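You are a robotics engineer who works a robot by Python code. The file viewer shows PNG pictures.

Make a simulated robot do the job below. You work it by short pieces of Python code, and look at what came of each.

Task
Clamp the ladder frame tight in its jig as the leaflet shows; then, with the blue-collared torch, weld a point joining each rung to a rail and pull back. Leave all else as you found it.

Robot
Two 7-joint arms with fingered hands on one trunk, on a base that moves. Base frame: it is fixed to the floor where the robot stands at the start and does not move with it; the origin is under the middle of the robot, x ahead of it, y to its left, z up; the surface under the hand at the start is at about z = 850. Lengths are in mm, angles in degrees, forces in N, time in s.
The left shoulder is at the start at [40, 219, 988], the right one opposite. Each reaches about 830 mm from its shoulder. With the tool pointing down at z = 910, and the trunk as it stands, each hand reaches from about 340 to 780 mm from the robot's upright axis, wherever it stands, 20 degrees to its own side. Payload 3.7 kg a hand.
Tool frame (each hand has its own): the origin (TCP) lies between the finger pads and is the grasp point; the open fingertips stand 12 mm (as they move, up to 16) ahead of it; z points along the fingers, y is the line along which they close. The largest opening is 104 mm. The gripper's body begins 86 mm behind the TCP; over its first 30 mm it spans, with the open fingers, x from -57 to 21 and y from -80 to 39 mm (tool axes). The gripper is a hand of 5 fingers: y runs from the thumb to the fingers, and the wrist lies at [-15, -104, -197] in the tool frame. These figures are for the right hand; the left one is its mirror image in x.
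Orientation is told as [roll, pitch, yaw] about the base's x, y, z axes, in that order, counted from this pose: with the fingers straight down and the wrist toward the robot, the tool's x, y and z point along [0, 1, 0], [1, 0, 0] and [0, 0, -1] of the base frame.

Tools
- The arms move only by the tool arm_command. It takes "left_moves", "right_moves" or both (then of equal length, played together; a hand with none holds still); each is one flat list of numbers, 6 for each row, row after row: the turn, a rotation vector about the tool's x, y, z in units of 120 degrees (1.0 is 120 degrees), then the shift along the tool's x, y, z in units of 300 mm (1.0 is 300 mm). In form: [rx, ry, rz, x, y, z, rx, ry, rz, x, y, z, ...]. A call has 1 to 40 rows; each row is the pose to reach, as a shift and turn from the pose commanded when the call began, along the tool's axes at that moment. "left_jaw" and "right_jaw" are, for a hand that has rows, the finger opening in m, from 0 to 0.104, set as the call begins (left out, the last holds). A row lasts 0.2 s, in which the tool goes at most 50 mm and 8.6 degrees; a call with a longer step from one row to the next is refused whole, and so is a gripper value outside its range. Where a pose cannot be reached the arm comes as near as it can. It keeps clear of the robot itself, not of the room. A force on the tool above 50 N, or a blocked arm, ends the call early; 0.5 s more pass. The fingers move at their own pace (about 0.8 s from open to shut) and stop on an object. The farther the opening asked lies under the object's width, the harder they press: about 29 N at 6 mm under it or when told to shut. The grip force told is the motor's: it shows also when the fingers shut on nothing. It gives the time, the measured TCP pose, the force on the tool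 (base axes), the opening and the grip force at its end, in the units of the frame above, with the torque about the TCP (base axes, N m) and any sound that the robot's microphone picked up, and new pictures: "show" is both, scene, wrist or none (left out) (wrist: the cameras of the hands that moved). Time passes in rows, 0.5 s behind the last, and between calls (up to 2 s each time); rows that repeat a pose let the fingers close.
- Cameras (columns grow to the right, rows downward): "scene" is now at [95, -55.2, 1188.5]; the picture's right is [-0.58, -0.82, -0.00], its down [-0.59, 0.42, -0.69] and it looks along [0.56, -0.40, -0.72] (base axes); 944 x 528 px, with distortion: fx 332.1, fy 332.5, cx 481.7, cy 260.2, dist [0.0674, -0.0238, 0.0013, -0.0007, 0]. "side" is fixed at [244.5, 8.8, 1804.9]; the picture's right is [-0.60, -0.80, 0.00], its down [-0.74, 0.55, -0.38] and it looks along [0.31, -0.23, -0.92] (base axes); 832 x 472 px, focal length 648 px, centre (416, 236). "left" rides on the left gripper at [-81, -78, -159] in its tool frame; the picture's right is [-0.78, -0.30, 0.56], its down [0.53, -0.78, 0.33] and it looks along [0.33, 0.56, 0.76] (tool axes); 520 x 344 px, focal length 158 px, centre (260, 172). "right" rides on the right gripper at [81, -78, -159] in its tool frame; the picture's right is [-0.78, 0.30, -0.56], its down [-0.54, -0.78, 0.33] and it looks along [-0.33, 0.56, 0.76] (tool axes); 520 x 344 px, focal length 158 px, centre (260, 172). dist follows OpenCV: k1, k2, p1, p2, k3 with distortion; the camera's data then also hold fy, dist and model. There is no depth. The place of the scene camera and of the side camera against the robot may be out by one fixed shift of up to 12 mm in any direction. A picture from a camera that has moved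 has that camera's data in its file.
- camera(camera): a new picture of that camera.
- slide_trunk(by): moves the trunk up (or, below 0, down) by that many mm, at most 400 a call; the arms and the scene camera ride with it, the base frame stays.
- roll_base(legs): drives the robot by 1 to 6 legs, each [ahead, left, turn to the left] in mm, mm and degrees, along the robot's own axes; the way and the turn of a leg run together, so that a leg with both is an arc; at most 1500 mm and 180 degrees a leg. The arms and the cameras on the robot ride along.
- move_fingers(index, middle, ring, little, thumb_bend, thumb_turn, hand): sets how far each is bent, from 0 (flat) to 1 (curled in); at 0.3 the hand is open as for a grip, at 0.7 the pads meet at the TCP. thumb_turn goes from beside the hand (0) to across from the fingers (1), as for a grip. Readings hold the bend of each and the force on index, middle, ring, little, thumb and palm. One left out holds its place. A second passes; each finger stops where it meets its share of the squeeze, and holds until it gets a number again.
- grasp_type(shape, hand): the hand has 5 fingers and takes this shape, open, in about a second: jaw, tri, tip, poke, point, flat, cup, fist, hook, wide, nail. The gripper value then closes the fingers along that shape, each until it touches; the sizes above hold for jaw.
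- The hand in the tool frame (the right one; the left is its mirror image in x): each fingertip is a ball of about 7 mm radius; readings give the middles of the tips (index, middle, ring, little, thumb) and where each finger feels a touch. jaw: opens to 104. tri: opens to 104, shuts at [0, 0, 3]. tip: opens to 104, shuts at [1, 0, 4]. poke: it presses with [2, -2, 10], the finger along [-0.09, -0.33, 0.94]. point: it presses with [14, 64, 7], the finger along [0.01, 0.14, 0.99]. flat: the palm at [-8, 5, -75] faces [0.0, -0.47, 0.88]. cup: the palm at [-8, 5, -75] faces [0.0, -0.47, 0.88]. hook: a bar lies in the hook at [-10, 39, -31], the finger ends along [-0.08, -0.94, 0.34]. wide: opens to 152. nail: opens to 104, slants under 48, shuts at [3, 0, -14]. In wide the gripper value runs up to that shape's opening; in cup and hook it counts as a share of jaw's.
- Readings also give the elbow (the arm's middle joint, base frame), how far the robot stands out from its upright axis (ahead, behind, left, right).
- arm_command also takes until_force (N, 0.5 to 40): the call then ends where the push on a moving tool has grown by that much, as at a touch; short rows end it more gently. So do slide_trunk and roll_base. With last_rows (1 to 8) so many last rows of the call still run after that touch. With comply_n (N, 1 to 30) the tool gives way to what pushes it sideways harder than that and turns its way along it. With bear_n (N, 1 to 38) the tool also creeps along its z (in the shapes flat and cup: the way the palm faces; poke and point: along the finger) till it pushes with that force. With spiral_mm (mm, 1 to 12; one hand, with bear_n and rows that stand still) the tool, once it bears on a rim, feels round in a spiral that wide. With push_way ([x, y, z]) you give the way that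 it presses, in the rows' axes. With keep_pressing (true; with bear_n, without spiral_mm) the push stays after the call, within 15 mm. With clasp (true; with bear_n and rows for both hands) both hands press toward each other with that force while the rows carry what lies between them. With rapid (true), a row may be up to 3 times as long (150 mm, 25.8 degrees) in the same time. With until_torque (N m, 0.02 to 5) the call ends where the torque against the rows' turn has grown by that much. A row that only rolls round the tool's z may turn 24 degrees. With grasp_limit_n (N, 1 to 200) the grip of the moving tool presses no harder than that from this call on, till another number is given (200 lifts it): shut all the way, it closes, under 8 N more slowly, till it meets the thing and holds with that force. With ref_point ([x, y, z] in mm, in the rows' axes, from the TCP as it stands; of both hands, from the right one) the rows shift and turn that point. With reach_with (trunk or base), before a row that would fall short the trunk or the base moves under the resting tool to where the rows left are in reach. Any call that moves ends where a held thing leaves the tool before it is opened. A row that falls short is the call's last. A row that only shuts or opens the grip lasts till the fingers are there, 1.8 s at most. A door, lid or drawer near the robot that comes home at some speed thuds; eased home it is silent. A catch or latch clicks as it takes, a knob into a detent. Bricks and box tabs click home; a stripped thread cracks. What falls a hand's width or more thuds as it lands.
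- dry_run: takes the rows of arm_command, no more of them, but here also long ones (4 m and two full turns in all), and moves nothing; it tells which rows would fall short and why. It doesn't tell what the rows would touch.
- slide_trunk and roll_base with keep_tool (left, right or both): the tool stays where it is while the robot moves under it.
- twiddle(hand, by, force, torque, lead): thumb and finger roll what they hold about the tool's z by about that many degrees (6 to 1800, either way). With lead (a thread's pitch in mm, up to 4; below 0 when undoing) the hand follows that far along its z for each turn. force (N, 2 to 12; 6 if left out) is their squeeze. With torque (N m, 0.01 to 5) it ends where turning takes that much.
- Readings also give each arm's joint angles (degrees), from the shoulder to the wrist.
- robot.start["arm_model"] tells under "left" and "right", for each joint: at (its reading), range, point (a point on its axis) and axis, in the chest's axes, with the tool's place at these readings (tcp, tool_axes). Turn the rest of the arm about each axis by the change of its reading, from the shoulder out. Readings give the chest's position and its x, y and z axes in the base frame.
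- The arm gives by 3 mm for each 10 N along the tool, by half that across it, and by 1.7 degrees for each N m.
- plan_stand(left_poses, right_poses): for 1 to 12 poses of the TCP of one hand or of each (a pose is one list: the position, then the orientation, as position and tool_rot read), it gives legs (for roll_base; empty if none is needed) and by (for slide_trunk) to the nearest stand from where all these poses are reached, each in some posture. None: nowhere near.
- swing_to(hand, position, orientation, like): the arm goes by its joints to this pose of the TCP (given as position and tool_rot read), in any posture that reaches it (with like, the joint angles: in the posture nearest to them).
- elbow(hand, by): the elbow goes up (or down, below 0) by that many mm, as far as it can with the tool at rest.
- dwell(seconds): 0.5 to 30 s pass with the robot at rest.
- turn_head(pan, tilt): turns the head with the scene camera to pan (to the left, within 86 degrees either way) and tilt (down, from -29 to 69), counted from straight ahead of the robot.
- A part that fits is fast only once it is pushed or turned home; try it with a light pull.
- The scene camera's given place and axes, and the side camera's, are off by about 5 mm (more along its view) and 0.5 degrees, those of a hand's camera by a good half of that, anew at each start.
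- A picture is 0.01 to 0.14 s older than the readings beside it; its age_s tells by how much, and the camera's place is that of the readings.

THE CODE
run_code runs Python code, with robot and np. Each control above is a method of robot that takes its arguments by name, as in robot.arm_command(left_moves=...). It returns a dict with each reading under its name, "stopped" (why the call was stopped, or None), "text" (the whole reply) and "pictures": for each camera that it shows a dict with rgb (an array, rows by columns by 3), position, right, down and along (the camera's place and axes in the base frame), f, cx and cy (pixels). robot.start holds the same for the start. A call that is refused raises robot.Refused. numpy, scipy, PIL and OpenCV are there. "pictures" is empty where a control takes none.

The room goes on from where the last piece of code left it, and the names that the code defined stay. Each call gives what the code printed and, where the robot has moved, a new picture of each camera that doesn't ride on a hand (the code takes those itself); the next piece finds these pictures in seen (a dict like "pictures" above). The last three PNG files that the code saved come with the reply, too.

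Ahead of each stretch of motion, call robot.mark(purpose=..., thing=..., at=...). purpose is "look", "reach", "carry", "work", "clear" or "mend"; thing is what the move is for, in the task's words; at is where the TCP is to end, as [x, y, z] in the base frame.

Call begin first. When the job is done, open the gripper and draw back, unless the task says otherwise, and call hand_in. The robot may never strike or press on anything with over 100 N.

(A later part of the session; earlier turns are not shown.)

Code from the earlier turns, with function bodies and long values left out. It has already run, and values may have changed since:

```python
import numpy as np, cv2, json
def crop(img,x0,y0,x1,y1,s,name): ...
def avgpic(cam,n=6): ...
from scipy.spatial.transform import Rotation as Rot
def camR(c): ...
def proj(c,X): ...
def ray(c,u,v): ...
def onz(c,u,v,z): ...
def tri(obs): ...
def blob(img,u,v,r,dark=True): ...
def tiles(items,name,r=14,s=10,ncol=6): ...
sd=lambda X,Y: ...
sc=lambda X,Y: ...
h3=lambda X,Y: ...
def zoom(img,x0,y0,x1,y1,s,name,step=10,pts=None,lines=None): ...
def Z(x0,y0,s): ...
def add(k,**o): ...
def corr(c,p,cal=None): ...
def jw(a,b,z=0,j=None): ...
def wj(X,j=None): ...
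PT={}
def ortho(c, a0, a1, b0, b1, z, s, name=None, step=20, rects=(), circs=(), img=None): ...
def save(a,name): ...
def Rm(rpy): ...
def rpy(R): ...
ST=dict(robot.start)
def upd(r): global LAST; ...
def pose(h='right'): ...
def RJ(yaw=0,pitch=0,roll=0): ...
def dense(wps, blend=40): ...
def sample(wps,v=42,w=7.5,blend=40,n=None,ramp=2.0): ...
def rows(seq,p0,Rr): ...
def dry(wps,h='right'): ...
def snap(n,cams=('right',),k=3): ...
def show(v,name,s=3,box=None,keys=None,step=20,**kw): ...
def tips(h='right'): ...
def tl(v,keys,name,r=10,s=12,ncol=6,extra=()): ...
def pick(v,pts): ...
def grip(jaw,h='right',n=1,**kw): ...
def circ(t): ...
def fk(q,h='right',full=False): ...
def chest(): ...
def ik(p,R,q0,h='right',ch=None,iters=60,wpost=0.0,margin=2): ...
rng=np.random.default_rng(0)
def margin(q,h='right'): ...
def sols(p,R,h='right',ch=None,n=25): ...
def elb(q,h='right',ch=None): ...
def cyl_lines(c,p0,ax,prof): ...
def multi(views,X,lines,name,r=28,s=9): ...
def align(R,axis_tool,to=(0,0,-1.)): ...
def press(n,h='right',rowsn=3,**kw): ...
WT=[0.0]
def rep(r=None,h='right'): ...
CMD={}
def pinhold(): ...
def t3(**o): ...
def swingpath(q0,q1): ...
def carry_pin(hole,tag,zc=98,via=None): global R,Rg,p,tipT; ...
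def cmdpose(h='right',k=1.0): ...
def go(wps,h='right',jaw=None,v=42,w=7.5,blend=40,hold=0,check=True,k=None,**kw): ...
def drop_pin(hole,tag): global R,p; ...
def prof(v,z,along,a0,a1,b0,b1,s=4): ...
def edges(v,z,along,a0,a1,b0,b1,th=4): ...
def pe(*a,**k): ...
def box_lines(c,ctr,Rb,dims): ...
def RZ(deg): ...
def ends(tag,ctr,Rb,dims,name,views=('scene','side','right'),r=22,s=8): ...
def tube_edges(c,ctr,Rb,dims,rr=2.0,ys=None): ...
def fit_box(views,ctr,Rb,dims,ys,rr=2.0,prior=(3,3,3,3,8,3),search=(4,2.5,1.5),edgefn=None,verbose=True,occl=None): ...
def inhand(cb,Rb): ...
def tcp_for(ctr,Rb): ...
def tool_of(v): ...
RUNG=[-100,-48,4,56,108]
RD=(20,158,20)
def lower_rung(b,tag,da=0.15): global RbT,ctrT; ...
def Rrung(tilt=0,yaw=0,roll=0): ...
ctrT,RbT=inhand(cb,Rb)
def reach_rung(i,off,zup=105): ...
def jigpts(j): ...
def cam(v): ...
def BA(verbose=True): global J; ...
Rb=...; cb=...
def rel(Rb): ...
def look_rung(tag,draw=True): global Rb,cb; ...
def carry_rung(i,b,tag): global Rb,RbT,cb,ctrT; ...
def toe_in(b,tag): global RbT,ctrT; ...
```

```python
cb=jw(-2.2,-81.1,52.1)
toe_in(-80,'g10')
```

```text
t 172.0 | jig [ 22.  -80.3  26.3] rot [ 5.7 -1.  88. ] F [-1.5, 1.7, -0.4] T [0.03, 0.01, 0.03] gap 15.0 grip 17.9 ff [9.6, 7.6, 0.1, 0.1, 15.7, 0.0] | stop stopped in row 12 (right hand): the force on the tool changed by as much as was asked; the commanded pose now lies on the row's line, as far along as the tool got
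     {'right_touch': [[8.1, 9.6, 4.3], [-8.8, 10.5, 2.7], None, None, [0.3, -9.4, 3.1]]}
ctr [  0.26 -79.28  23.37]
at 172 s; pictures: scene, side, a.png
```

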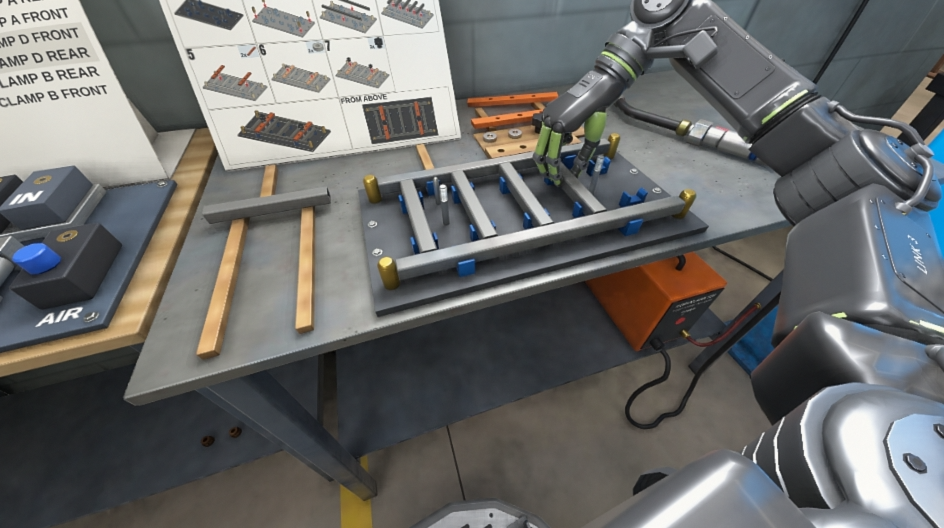

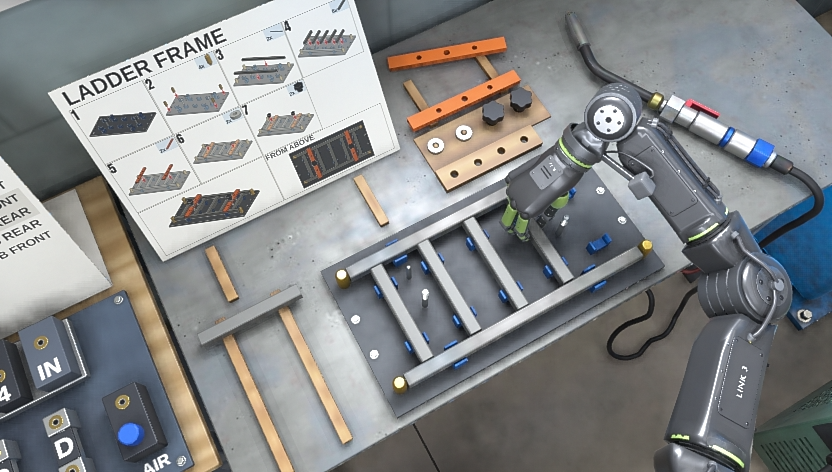

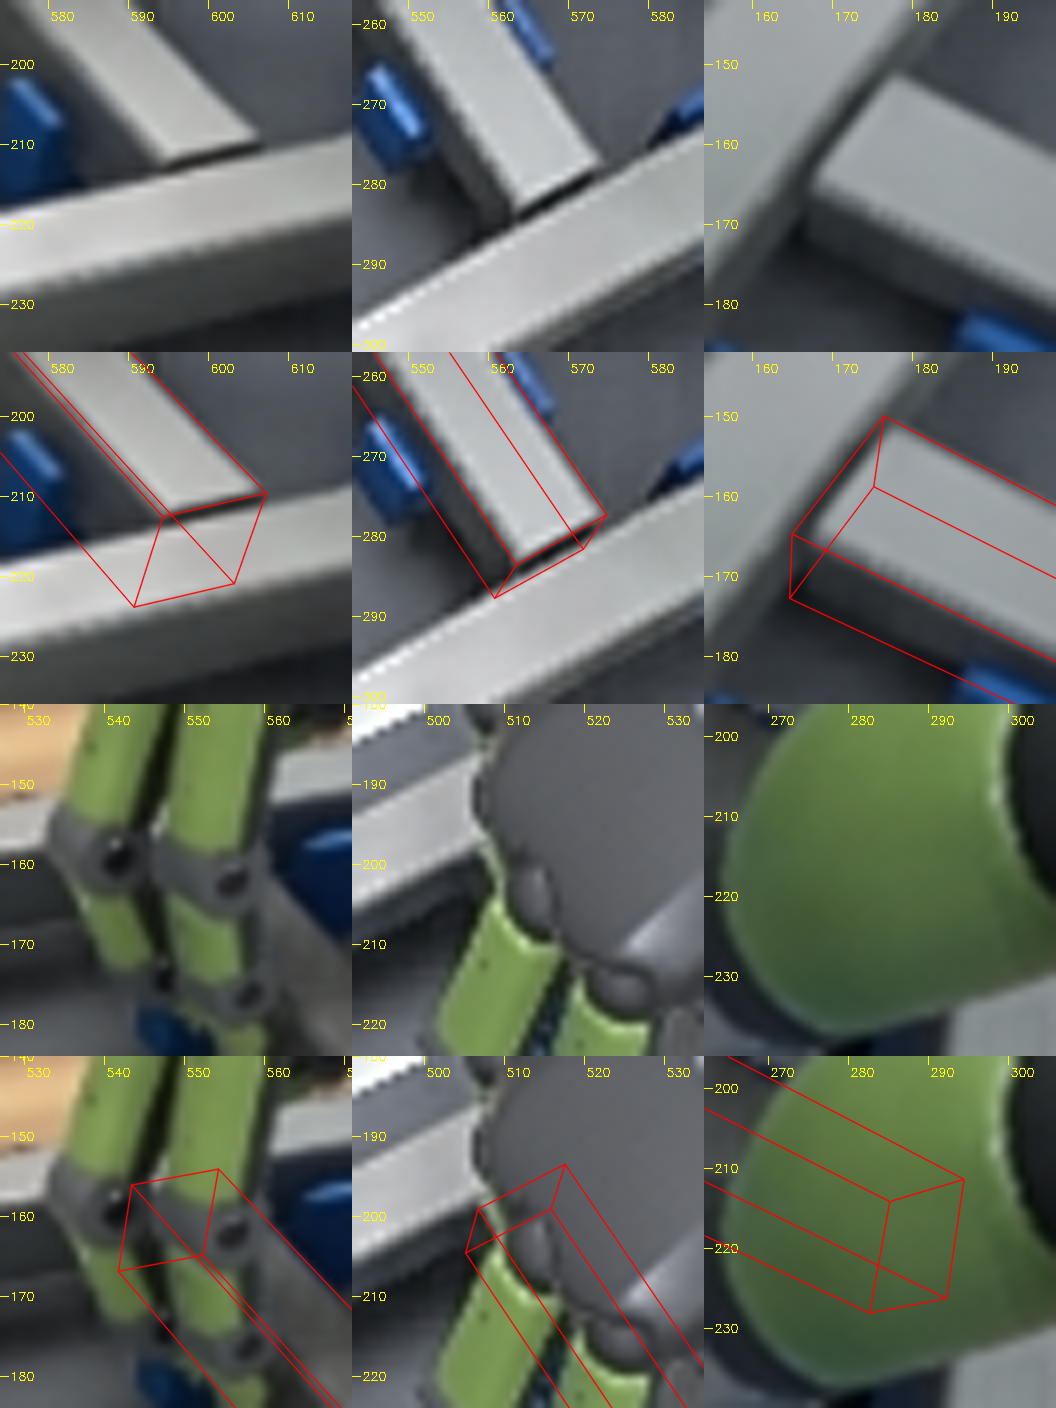

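```python
robot.mark(purpose='clear',thing='rung',at=list(pose()[0]+[0,0,70]))
grip(27)
reach_rung(4,23)
snap('g11',('scene','side'))
carry_rung(4,-160,'g12')
```

```text
t 173.3 | jig [ 22.8 -81.   25.9] rot [ 5.8 -0.9 88. ] F [-0.1, 0.4, 0.2] T [0.07, 0.01, 0.03] gap 27.6 grip 0.1 ff [0.1, 0.0, 0.0, 0.0, 0.0, 0.1]  
     {'right_mean force': [-0.14, 0.41, 0.69]}
   tips [[8.8, 19.9, 4.3], [-9.2, 20.7, 4.5], [-24.8, -7.1, -58.1], [-35.9, -7.9, -64.1], [0.2, -22.0, 3.1]]
t 177.2 | jig [107.  333.3  37.7] rot [ 0.  -0.1  0. ] F [-0.2, 0.0, 0.5] T [-0.02, 0.02, 0.0] gap 27.6 grip 0.0 ff [0.0, 0.1, 0.0, 0.0, 0.1, 0.0]  
t 179.0 | jig [106.4 331.3  15. ] rot [ 0.  -0.1  0. ] F [0.2, 0.6, -0.3] T [0.02, -0.02, 0.01] gap 29.8 grip 0.0 ff [0.0, 0.0, 0.0, 0.0, 0.0, 0.0]  
t 180.5 | jig [106.3 330.8  15. ] rot [ 0.  -0.1  0. ] F [0.0, 1.1, 0.3] T [0.0, -0.03, 0.01] gap 14.8 grip 20.2 ff [10.1, 10.8, 0.0, 0.1, 20.7, 0.0]  
     {'right_mean force': [0.14, 0.03, 0.17], 'right_touch': [[9.4, 10.0, 4.3], [-9.6, 9.9, 3.2], None, None, [-0.1, -11.0, 2.6]]}
   tips [[9.0, 14.3, 3.8], [-8.1, 12.9, 2.9], [-25.2, -7.4, -62.0], [-35.5, -8.5, -66.3], [-0.1, -15.1, 2.2]]
t 184.8 | jig [  22.5 -160.8   58. ] rot [ 6.8  0.  89.9] F [0.3, -0.4, -1.0] T [-0.03, -0.04, 0.0] gap 15.2 grip 19.2 ff [8.6, 9.2, 0.0, 0.1, 17.8, 0.0]  
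     {'right_touch': [[9.0, 9.2, 3.0], [-9.4, 9.3, 2.5], None, None, [0.1, -10.8, 1.5]]}
ctr [  -1.52 -161.1    54.49]
fit n [67, 69] med 0.36 ctr [  -1.42 -161.1    52.34] rot(a,b,z) [ 1.97  5.49 89.01] dx [ 0.1  -0.02 -2.15  0.96  2.18 -0.92]
   rel [-2.25  4.76 -0.92]
fit n [67, 67, 36] med 0.33 ctr [  -2.15 -160.29   53.07] rot(a,b,z) [ 2.14  5.6  88.92] dx [-0.51  0.89 -1.41  1.14  2.15 -1.  ]
   rel [-2.21  4.94 -1.  ]
at 185 s; pictures: scene, side, a.png
```

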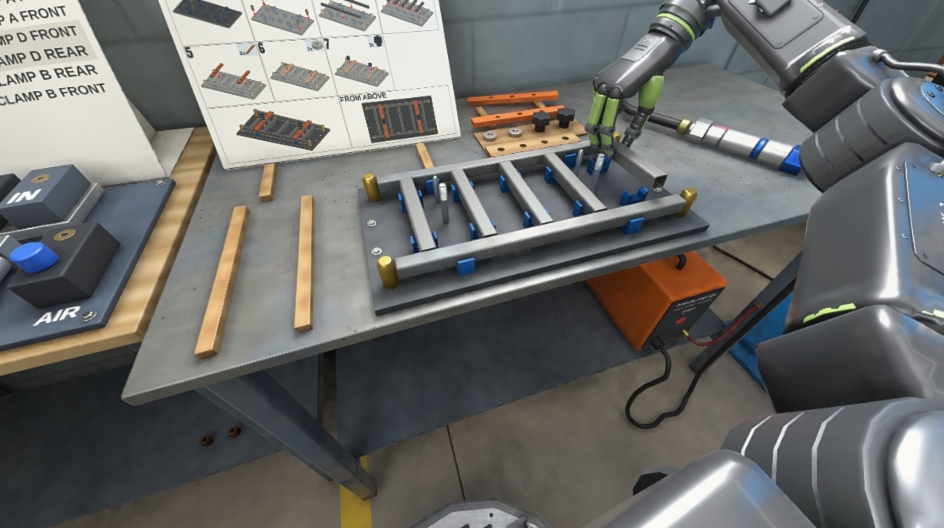

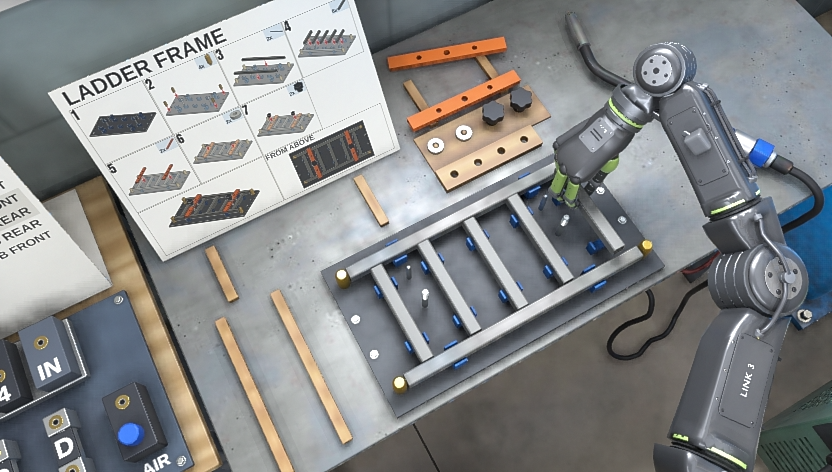

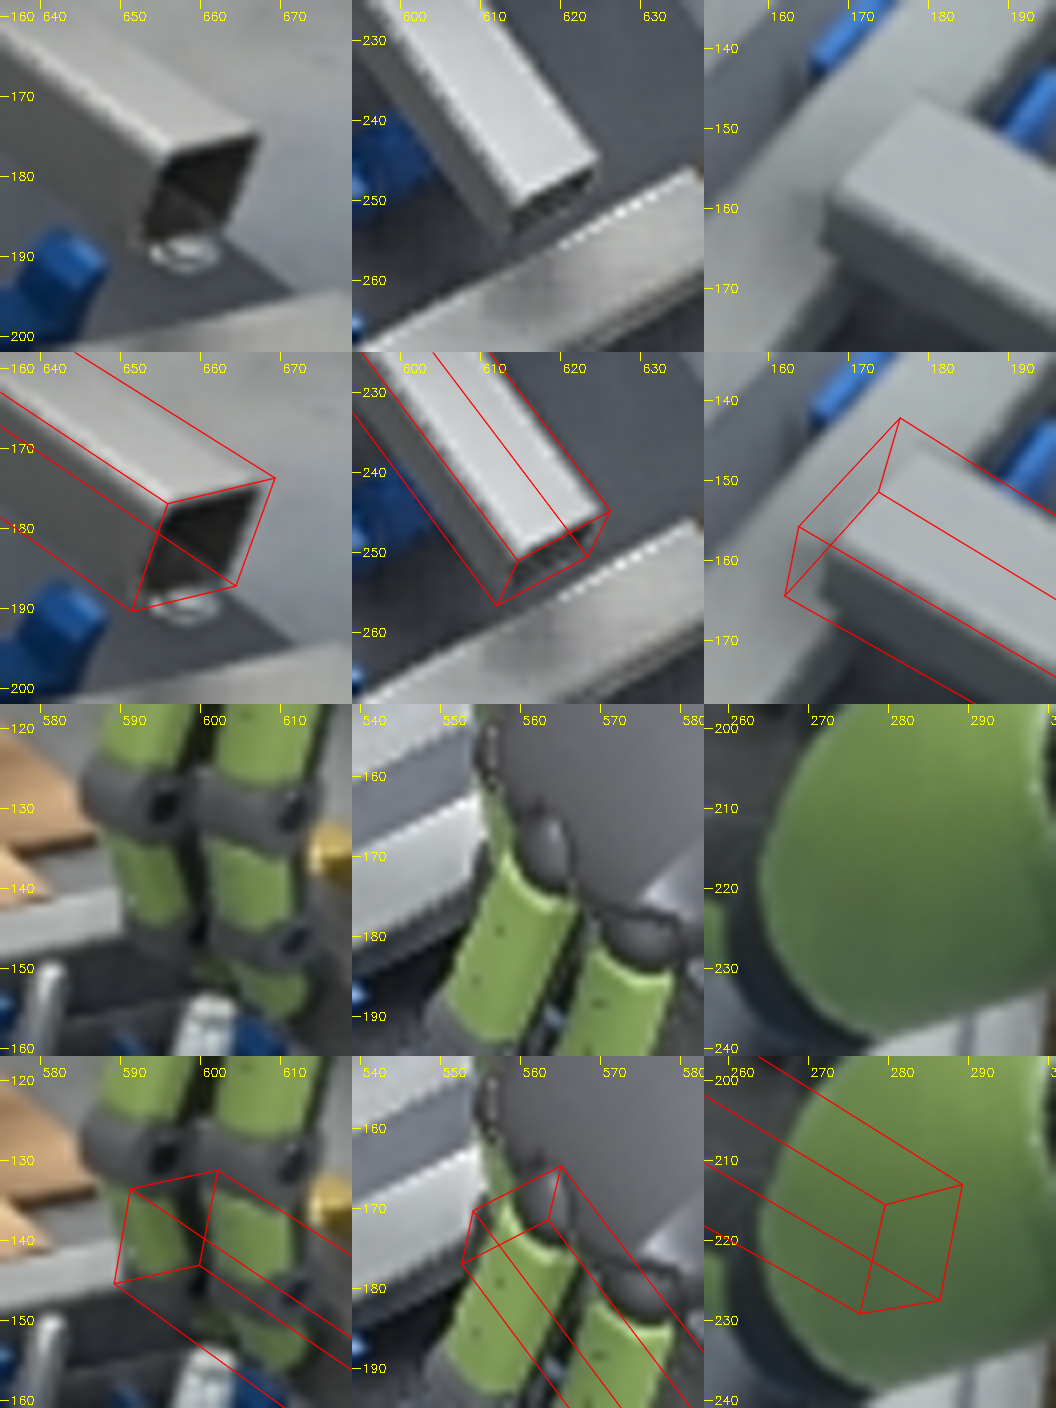

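```python
cb=jw(-1.0,-160.7,52.7);Rb=Rrung(4.4,-.9,-2)
toe_in(-160,'g13')
```

```text
t 187.2 | jig [  22.9 -159.    27.4] rot [ 2.6 -1.1 90.7] F [0.7, 2.4, 2.3] T [0.03, 0.0, 0.02] gap 15.3 grip 19.6 ff [9.2, 10.6, 0.0, 0.0, 17.9, 0.0]  
     {'right_touch': [[8.5, 9.2, 4.5], [-9.9, 9.0, 2.7], None, None, [-0.3, -12.1, 2.2]]}
ctr [  -0.1 -159.1   20.4]
at 187 s; pictures: scene, side, a.png
```

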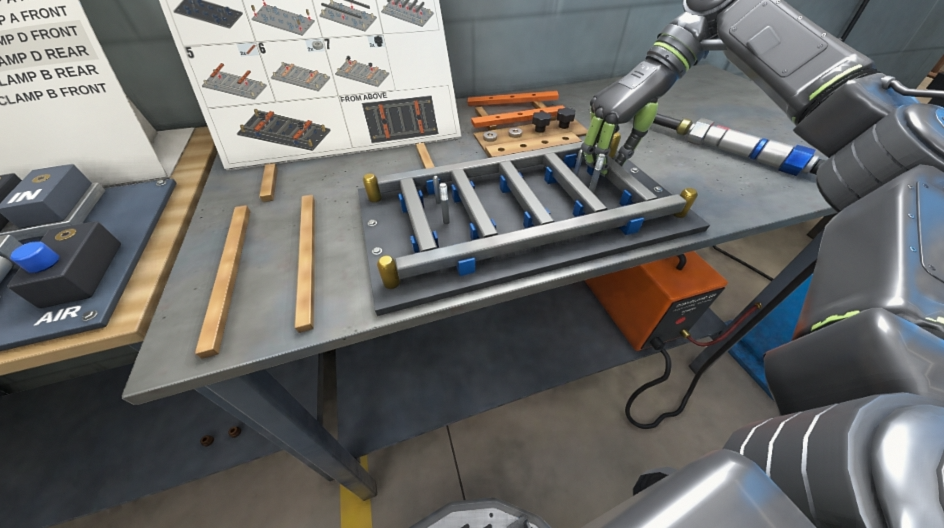

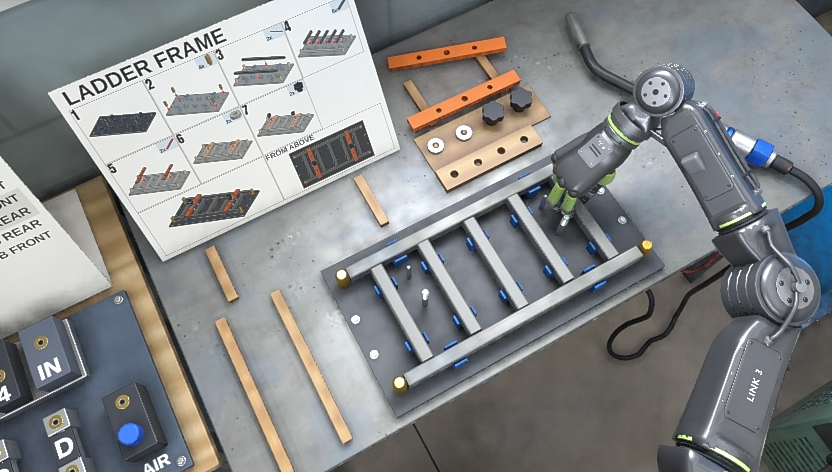

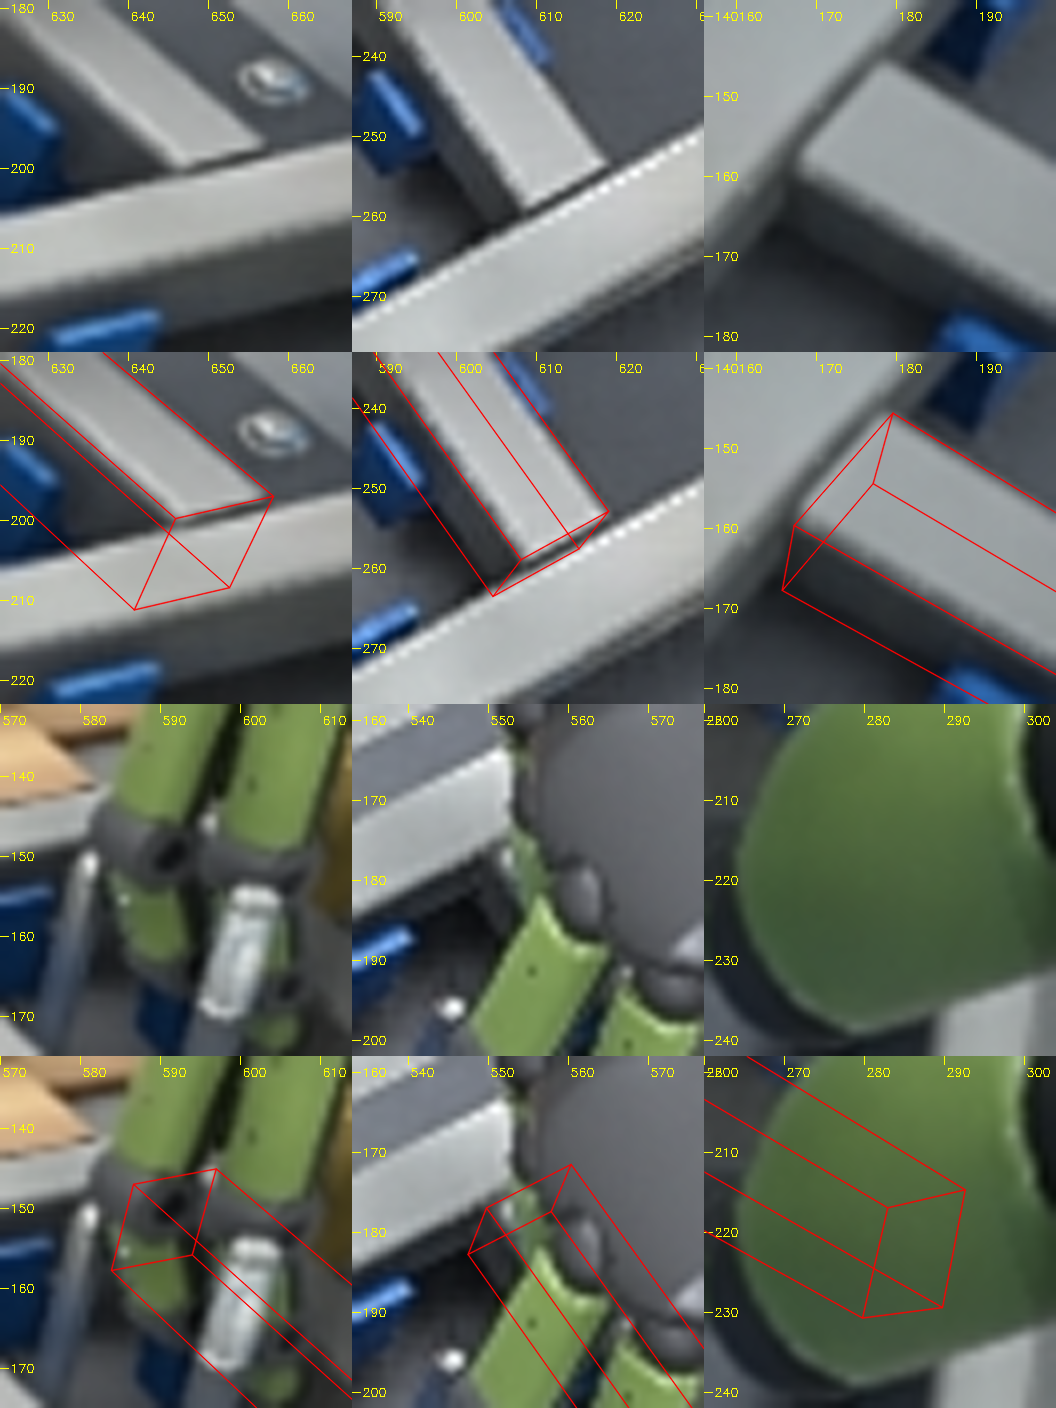

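```python
zt=Z(550,0,5);zc=Z(530,60,5)
TP={'tip':((102,66),(84,116)),'nozzle back':((170,231),(140,173)),'brass':((528,505),(440,288)),'blue ring':((884,686),(771,368)),'bluehex mid':((1048,765),(938,408)),'boot end':((1195,848),(1098,444)),'trig front top':((697,500),(597,272))}
TW={}
for k,(a,b) in TP.items():
    X,e=t3(side=zt(*a),scene=zc(*b));TW[k]=X;print(k,wj(X),e)
for k in ['B1a','B1b','B1c','B2a','B2b','B2c','B1FL','B1NL','B1FR','B2FL','B2NL','B2FR','B2NR','W1','W2','K1','K2','tFL']: print(k,wj(PT[k]))
ortho(cam('side'),-120,440,-720,-320,6,2.5,'a.png');
ortho(cam('p1scene'),-120,440,-720,-320,6,2.5,'b.png');
```

```text
tip [ 350.07 -375.99    9.77] [array([-0.9,  0.1]), array([ 0.7, -0.1])]
nozzle back [ 275.86 -355.43   11.16] [array([-0.4,  0. ]), array([ 0.3, -0.1])]
brass [ 122.74 -398.53    8.25] [array([-0.2, -0. ]), array([ 0.2, -0. ])]
blue ring [   7.64 -457.84    9.08] [array([-0.3, -0.1]), array([ 0.3, -0. ])]
bluehex mid [ -42.04 -486.43    8.18] [array([-0.1, -0. ]), array([ 0.1, -0. ])]
boot end [ -89.49 -504.77   11.56] [array([-0.3, -0.1]), array([0.3, 0. ])]
trig front top [  91.82 -446.28   16.24] [array([1.5, 0.2]), array([-1.3,  0.1])]
B1a [284.72 -65.78  10.47]
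B1b [ 284.05 -115.79   10.2 ]
B1c [ 283.68 -166.21    9.91]
B2a [402.87 -92.52   2.13]
B2b [ 385.16 -138.99    6.48]
B2c [ 368.25 -185.79   10.54]
B1FL [296.74 -10.03  10.11]
B1NL [273.08 -10.78   9.31]
B1FR [ 293.27 -221.12   11.25]
B2FL [432.95 -44.39  -2.08]
B2NL [409.08 -36.55  -2.17]
B2FR [ 360.01 -241.85   15.57]
B2NR [ 336.58 -233.53   16.1 ]
W1 [231.52 -30.07   2.63]
W2 [230.25 -84.05   2.8 ]
K1 [ 231.84 -139.75   23.87]
K2 [ 232.03 -194.69   24.74]
tFL [264.54  -5.83  -6.89]
at 187 s; pictures: a.png, b.png
```

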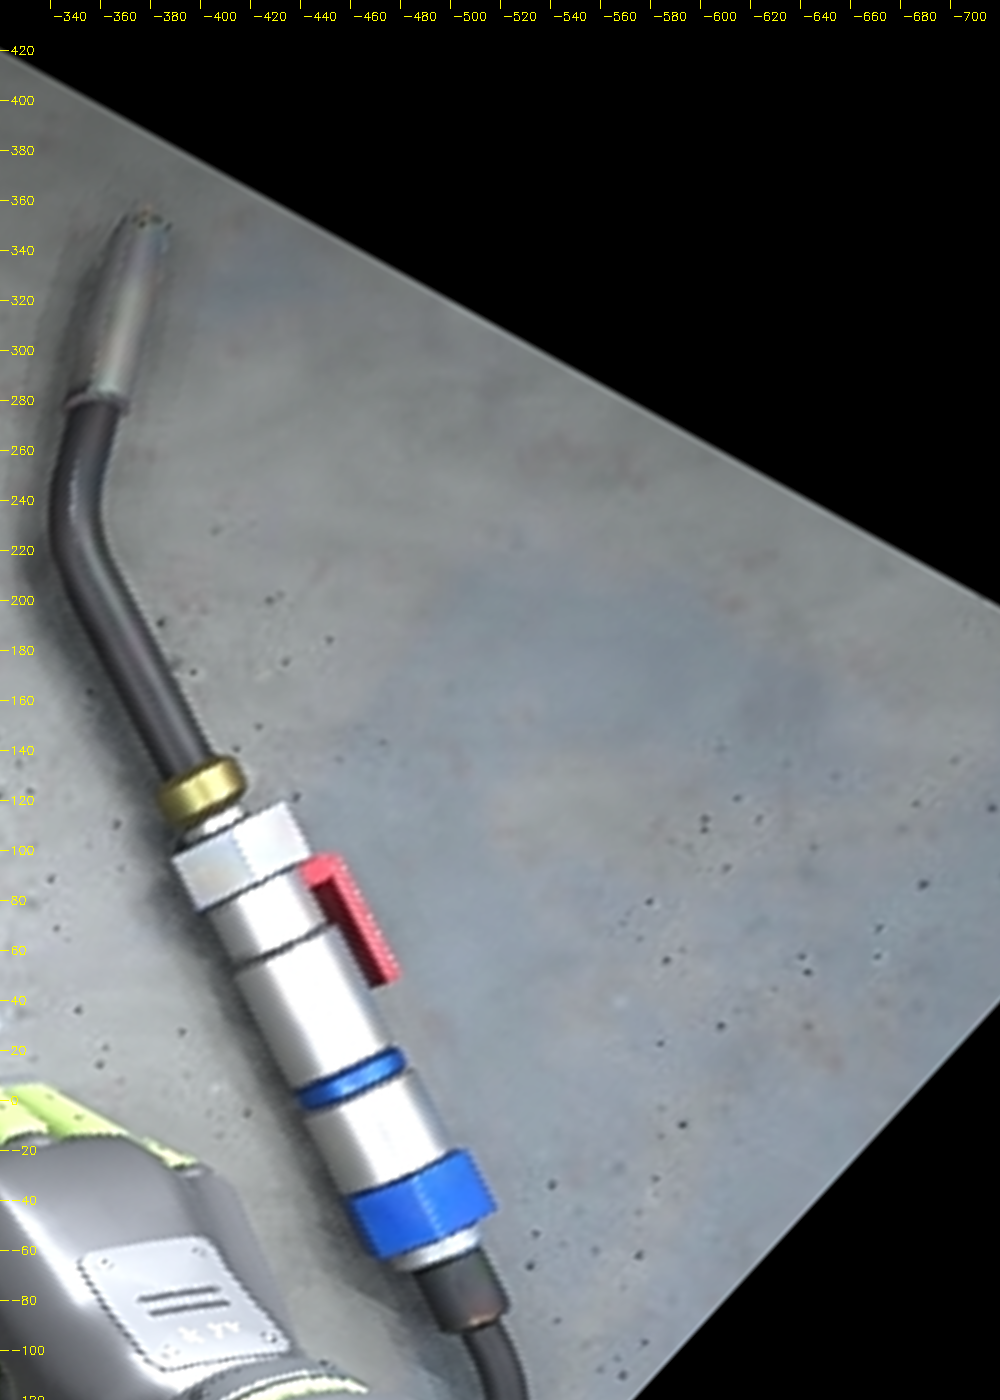

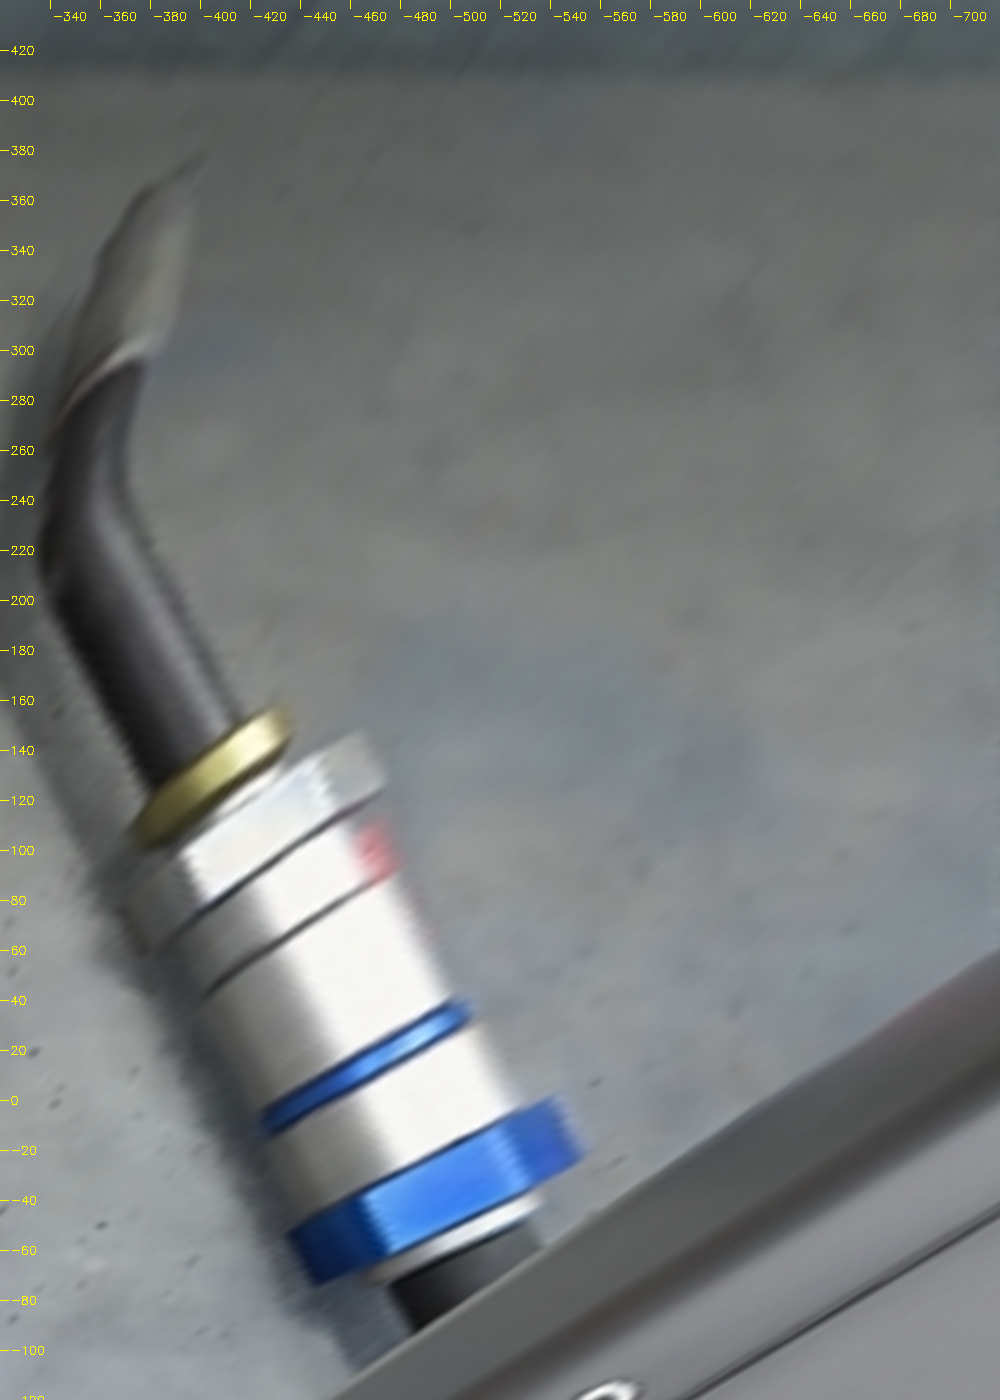

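```python
def stand(a,b,hd=0,dz=0):
    X=jw(a,b);return np.array([X[0],X[1],987.+dz]),Rot.from_euler('z',hd,degrees=True).as_matrix()
qB=np.array([95,50,-80,70,75,-75,30.])
def best(p_,R_,ch,n=10,h='right',seed=None):
    o=[];seed=qB if seed is None else seed
    for i in range(n):
        q,e=ik(p_,R_,seed+rng.normal(0,1,7)*[20,15,30,10,25,15,30]*(i>0),h,ch,iters=60)
        if e<1 and elb(q,h,ch)[2]>950: o.append(q)
    return max(o,key=lambda q:margin(q,h)) if o else None
tasks=[('bar1',jw(284,-116,12),RJ()),('bar2',jw(385,-139,8),RJ(-21)),('putL',jw(-22,120,42),RJ(90)),('putR',jw(-22,-120,42),RJ(90)),('W1',jw(231,-30,8),RJ()),('K2',jw(232,-195,22),RJ()),('studL',jw(0,120,70),RJ(0)),('studL70',jw(0,120,70),RJ(70)),('studR',jw(0,-120,70),RJ(0)),('torch',jw(40,-441,3),RJ(-62.5))]
for st in [(-366,130,0,0),(-366,130,0,60),(-370,130,10,40),(-366,60,0,40),(-380,130,15,40)]:
    ch=stand(*st);print(st)
    for nm,p_,R_ in tasks:
        q=best(p_,R_,ch);print('   ',nm,None if q is None else (q.round().tolist(),round(margin(q))))
```

```text
(-366, 130, 0, 0)
    bar1 ([107.0, 53.0, -101.0, 82.0, 76.0, -65.0, 41.0], 46)
    bar2 ([96.0, 32.0, -84.0, 42.0, 63.0, -71.0, 41.0], 40)
    putL ([127.0, 47.0, -109.0, 123.0, 124.0, -48.0, -14.0], 21)
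    putR ([133.0, 89.0, -110.0, 119.0, 130.0, -84.0, -46.0], 25)
    W1 ([113.0, 49.0, -107.0, 98.0, 73.0, -69.0, 61.0], 40)
    K2 ([106.0, 69.0, -93.0, 92.0, 76.0, -70.0, 34.0], 45)
    studL ([138.0, 28.0, -105.0, 129.0, 93.0, -81.0, 106.0], 15)
    studL70 ([123.0, 48.0, -98.0, 124.0, 108.0, -56.0, 16.0], 20)
    studR ([156.0, 84.0, -119.0, 141.0, 89.0, -92.0, 62.0], 3)
    torch ([79.0, 104.0, -67.0, 107.0, 61.0, -89.0, 71.0], 26)
(-366, 130, 0, 60)
    bar1 ([96.0, 55.0, -95.0, 84.0, 69.0, -62.0, 44.0], 52)
    bar2 ([87.0, 33.0, -78.0, 45.0, 56.0, -68.0, 44.0], 43)
    putL ([124.0, 46.0, -117.0, 127.0, 116.0, -39.0, -13.0], 17)
    putR ([84.0, 92.0, -73.0, 123.0, 125.0, -75.0, -52.0], 21)
    W1 ([96.0, 51.0, -95.0, 100.0, 62.0, -70.0, 63.0], 44)
    K2 ([99.0, 70.0, -95.0, 94.0, 72.0, -62.0, 37.0], 50)
    studL ([116.0, 28.0, -95.0, 134.0, 78.0, -94.0, 113.0], 10)
    studL70 ([120.0, 48.0, -106.0, 128.0, 98.0, -48.0, 20.0], 16)
    studR None
    torch ([51.0, 108.0, -59.0, 108.0, 62.0, -72.0, 83.0], 36)
(-370, 130, 10, 40)
    bar1 ([99.0, 71.0, -93.0, 92.0, 68.0, -67.0, 44.0], 48)
    bar2 ([97.0, 52.0, -96.0, 59.0, 66.0, -68.0, 51.0], 47)
    putL ([121.0, 62.0, -108.0, 133.0, 110.0, -50.0, -4.0], 11)
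    putR ([75.0, 110.0, -63.0, 126.0, 132.0, -75.0, -56.0], 18)
    W1 ([109.0, 65.0, -107.0, 107.0, 65.0, -71.0, 65.0], 37)
    K2 ([109.0, 86.0, -100.0, 100.0, 72.0, -67.0, 36.0], 44)
    studL ([125.0, 38.0, -99.0, 139.0, 85.0, -95.0, 116.0], 5)
    studL70 ([114.0, 62.0, -92.0, 134.0, 97.0, -61.0, 24.0], 10)
    studR None
    torch ([96.0, 120.0, -86.0, 111.0, 56.0, -87.0, 69.0], 27)
(-366, 60, 0, 40)
    bar1 ([100.0, 46.0, -98.0, 85.0, 69.0, -66.0, 53.0], 49)
    bar2 ([97.0, 26.0, -98.0, 44.0, 69.0, -67.0, 53.0], 42)
    putL ([108.0, 35.0, -95.0, 120.0, 104.0, -51.0, 2.0], 24)
    putR ([123.0, 81.0, -110.0, 127.0, 124.0, -68.0, -39.0], 17)
    W1 ([104.0, 40.0, -102.0, 96.0, 65.0, -71.0, 71.0], 44)
    K2 ([103.0, 63.0, -97.0, 98.0, 70.0, -67.0, 48.0], 46)
    studL ([119.0, 15.0, -94.0, 121.0, 82.0, -93.0, 114.0], 22)
    studL70 ([117.0, 35.0, -99.0, 121.0, 96.0, -51.0, 28.0], 23)
    studR None
    torch ([59.0, 103.0, -57.0, 119.0, 60.0, -88.0, 89.0], 25)
(-380, 130, 15, 40)
    bar1 ([104.0, 78.0, -99.0, 94.0, 69.0, -66.0, 44.0], 48)
    bar2 ([94.0, 59.0, -89.0, 61.0, 62.0, -70.0, 50.0], 45)
    putL ([143.0, 65.0, -132.0, 135.0, 115.0, -45.0, -8.0], 9)
    putR ([89.0, 116.0, -73.0, 126.0, 130.0, -80.0, -54.0], 18)
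    W1 ([98.0, 73.0, -91.0, 109.0, 62.0, -76.0, 62.0], 35)
    K2 ([111.0, 93.0, -100.0, 101.0, 71.0, -69.0, 33.0], 43)
    studL ([118.0, 44.0, -92.0, 141.0, 84.0, -103.0, 116.0], 3)
    studL70 ([118.0, 69.0, -96.0, 136.0, 97.0, -62.0, 23.0], 8)
    studR None
    torch ([105.0, 126.0, -89.0, 110.0, 52.0, -91.0, 63.0], 21)
at 187 s; pictures: none, as the robot has not moved
```

```python
ch=stand(-385,165)
for nm,p_,R_ in tasks:
    q=best(p_,R_,ch);print('   ',nm,None if q is None else (q.round().tolist(),round(margin(q))))
d=jw(-385,165)[:2]-np.array(ST['robot x, y, heading'][:2]);print(d)
WT[0]=0;p,R=pose();a=wj(p)
robot.mark(purpose='clear',thing='rung',at=list(pose()[0]+[0,0,70]))
grip(26)
robot.mark(purpose='reach',thing='first clamp bar',at=list(jw(284,-116,12)))
go([(jw(a[0],a[1],100),R,25),(jw(284,-116,100)-np.r_[d,0],RJ())],v=36,w=8.2,jaw=38,k=.3)
snap('h1',('scene','side'))
r=upd(robot.roll_base(legs=[[float(d[0]),float(d[1]),0.]]));rep(r);print(r['robot x, y, heading'],r['chest position'],r['stands out']);CMD['right']=None
```

```text
bar1 ([102.0, 54.0, -93.0, 75.0, 76.0, -66.0, 32.0], 49)
    bar2 ([92.0, 24.0, -59.0, 22.0, 46.0, -70.0, 25.0], 20)
    putL ([102.0, 54.0, -81.0, 121.0, 114.0, -66.0, -13.0], 23)
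    putR ([121.0, 89.0, -99.0, 112.0, 130.0, -88.0, -52.0], 27)
    W1 ([108.0, 52.0, -100.0, 93.0, 72.0, -69.0, 53.0], 46)
    K2 ([106.0, 68.0, -94.0, 84.0, 79.0, -67.0, 26.0], 48)
    studL ([141.0, 34.0, -111.0, 130.0, 92.0, -78.0, 100.0], 14)
    studL70 ([117.0, 54.0, -93.0, 122.0, 109.0, -61.0, 8.0], 22)
    studR ([136.0, 89.0, -100.0, 135.0, 86.0, -93.0, 53.0], 9)
    torch ([68.0, 102.0, -59.0, 97.0, 62.0, -84.0, 67.0], 31)
[ 86.18 -71.69]
t 190.0 | jig [  25.  -157.6   26.4] rot [ 2.7 -1.  90.7] F [0.7, 0.4, 0.0] T [0.01, -0.02, -0.04] gap 27.2 grip 0.0 ff [0.1, 0.0, 0.0, 0.0, 0.0, 0.0]  
     {'right_mean force': [-0.11, 0.24, 0.13]}
   tips [[8.8, 20.3, 5.2], [-8.5, 20.0, 4.7], [-24.9, -7.0, -54.9], [-36.9, -7.6, -63.0], [0.0, -20.9, 3.3]]
t 193.9 | jig [188.4 -56.2  96.1] rot [ 0.   0.3 -0.1] F [0.0, -0.1, -0.1] T [-0.03, 0.01, -0.02] gap 39.0 grip 0.0 ff [0.0, 0.1, 0.0, 0.1, 0.1, 0.0]  
t 195.6 | jig [ 283.1 -116.2   96.4] rot [ 0.   0.4 -0.1] F [0.5, -0.1, 0.2] T [0.02, 0.0, 0.02] gap 39.0 grip 0.1 ff [0.1, 0.0, 0.0, 0.0, 0.0, 0.0]  
[88.0, -72.2, -0.0] [86.8, -71.0, 982.1] [683.0, 429.0, 587.0, 512.0]
at 196 s; pictures: scene, side
```

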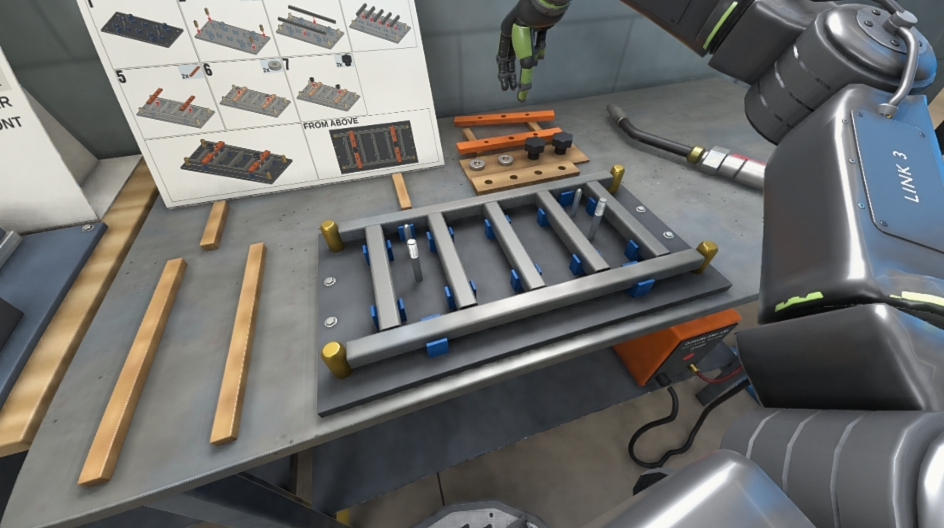

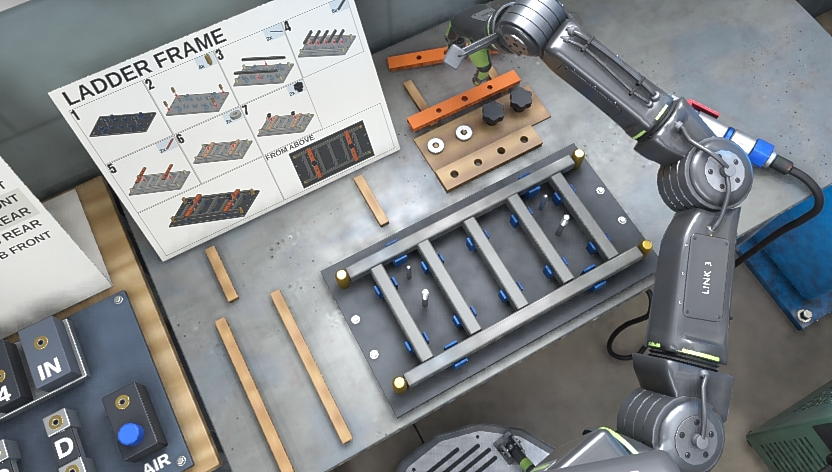

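```python
snap('h2',('scene','side','right'))
tl('h2scene',['bNL','bFL','bFR','bNR','cNL','cNR','sLt','sRt','gLt','B1a','B1b','W1','W2','K1','kNL','B2a','B2b','B2c'],'a.png')
tl('h2right',['W1','W2','B1a','B1b','B2a','B1FL','B1NL','B2FL','B2NL','tFL','kNL','K1'],'b.png')
for b in (160,80,0,-80,-160):
    c_,R_=fit_box(['h2scene','h2side'],jw(.5,b,22),RZ(90),RD,np.linspace(-70,70,20),rr=2.6,search=(2,1.5),verbose=False);print(b,wj(c_),rel(R_))
for a0 in(-90,90): fit_box(['h2scene','h2side'],jw(a0,0,22),RZ(0),(20,400,20),np.linspace(-190,190,30),rr=2.6,search=(2,1.5))
ortho(cam('h2side'),-130,130,-240,240,32,3.2,'c.png',rects=[(.5,b,158,20) for b in(160,80,0,-80,-160)]);
```

```text
160 [  0.45 160.    21.89] [0.44 0.16 0.17]
80 [ 0.87 79.41 22.21] [ 0.16  0.26 -0.12]
0 [ 0.02 -0.41 22.14] [ 0.2   0.31 -0.53]
-80 [  0.91 -80.83  21.82] [ 0.23  0.57 -0.51]
-160 [  -0.44 -160.34   22.58] [-0.69  0.41 -0.45]
fit n [108, 100] med 0.31 ctr [-90.23   0.43  22.45] rot(a,b,z) [-0.03  0.76 -0.01] dx [-0.17  0.46  0.45 -0.03  0.76 -0.01]
fit n [100, 94] med 0.24 ctr [90.09  1.11 22.8 ] rot(a,b,z) [ 0.05 -0.6  -0.02] dx [ 0.25  1.09  0.8   0.05 -0.6  -0.02]
at 196 s; pictures: a.png, b.png, c.png
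```

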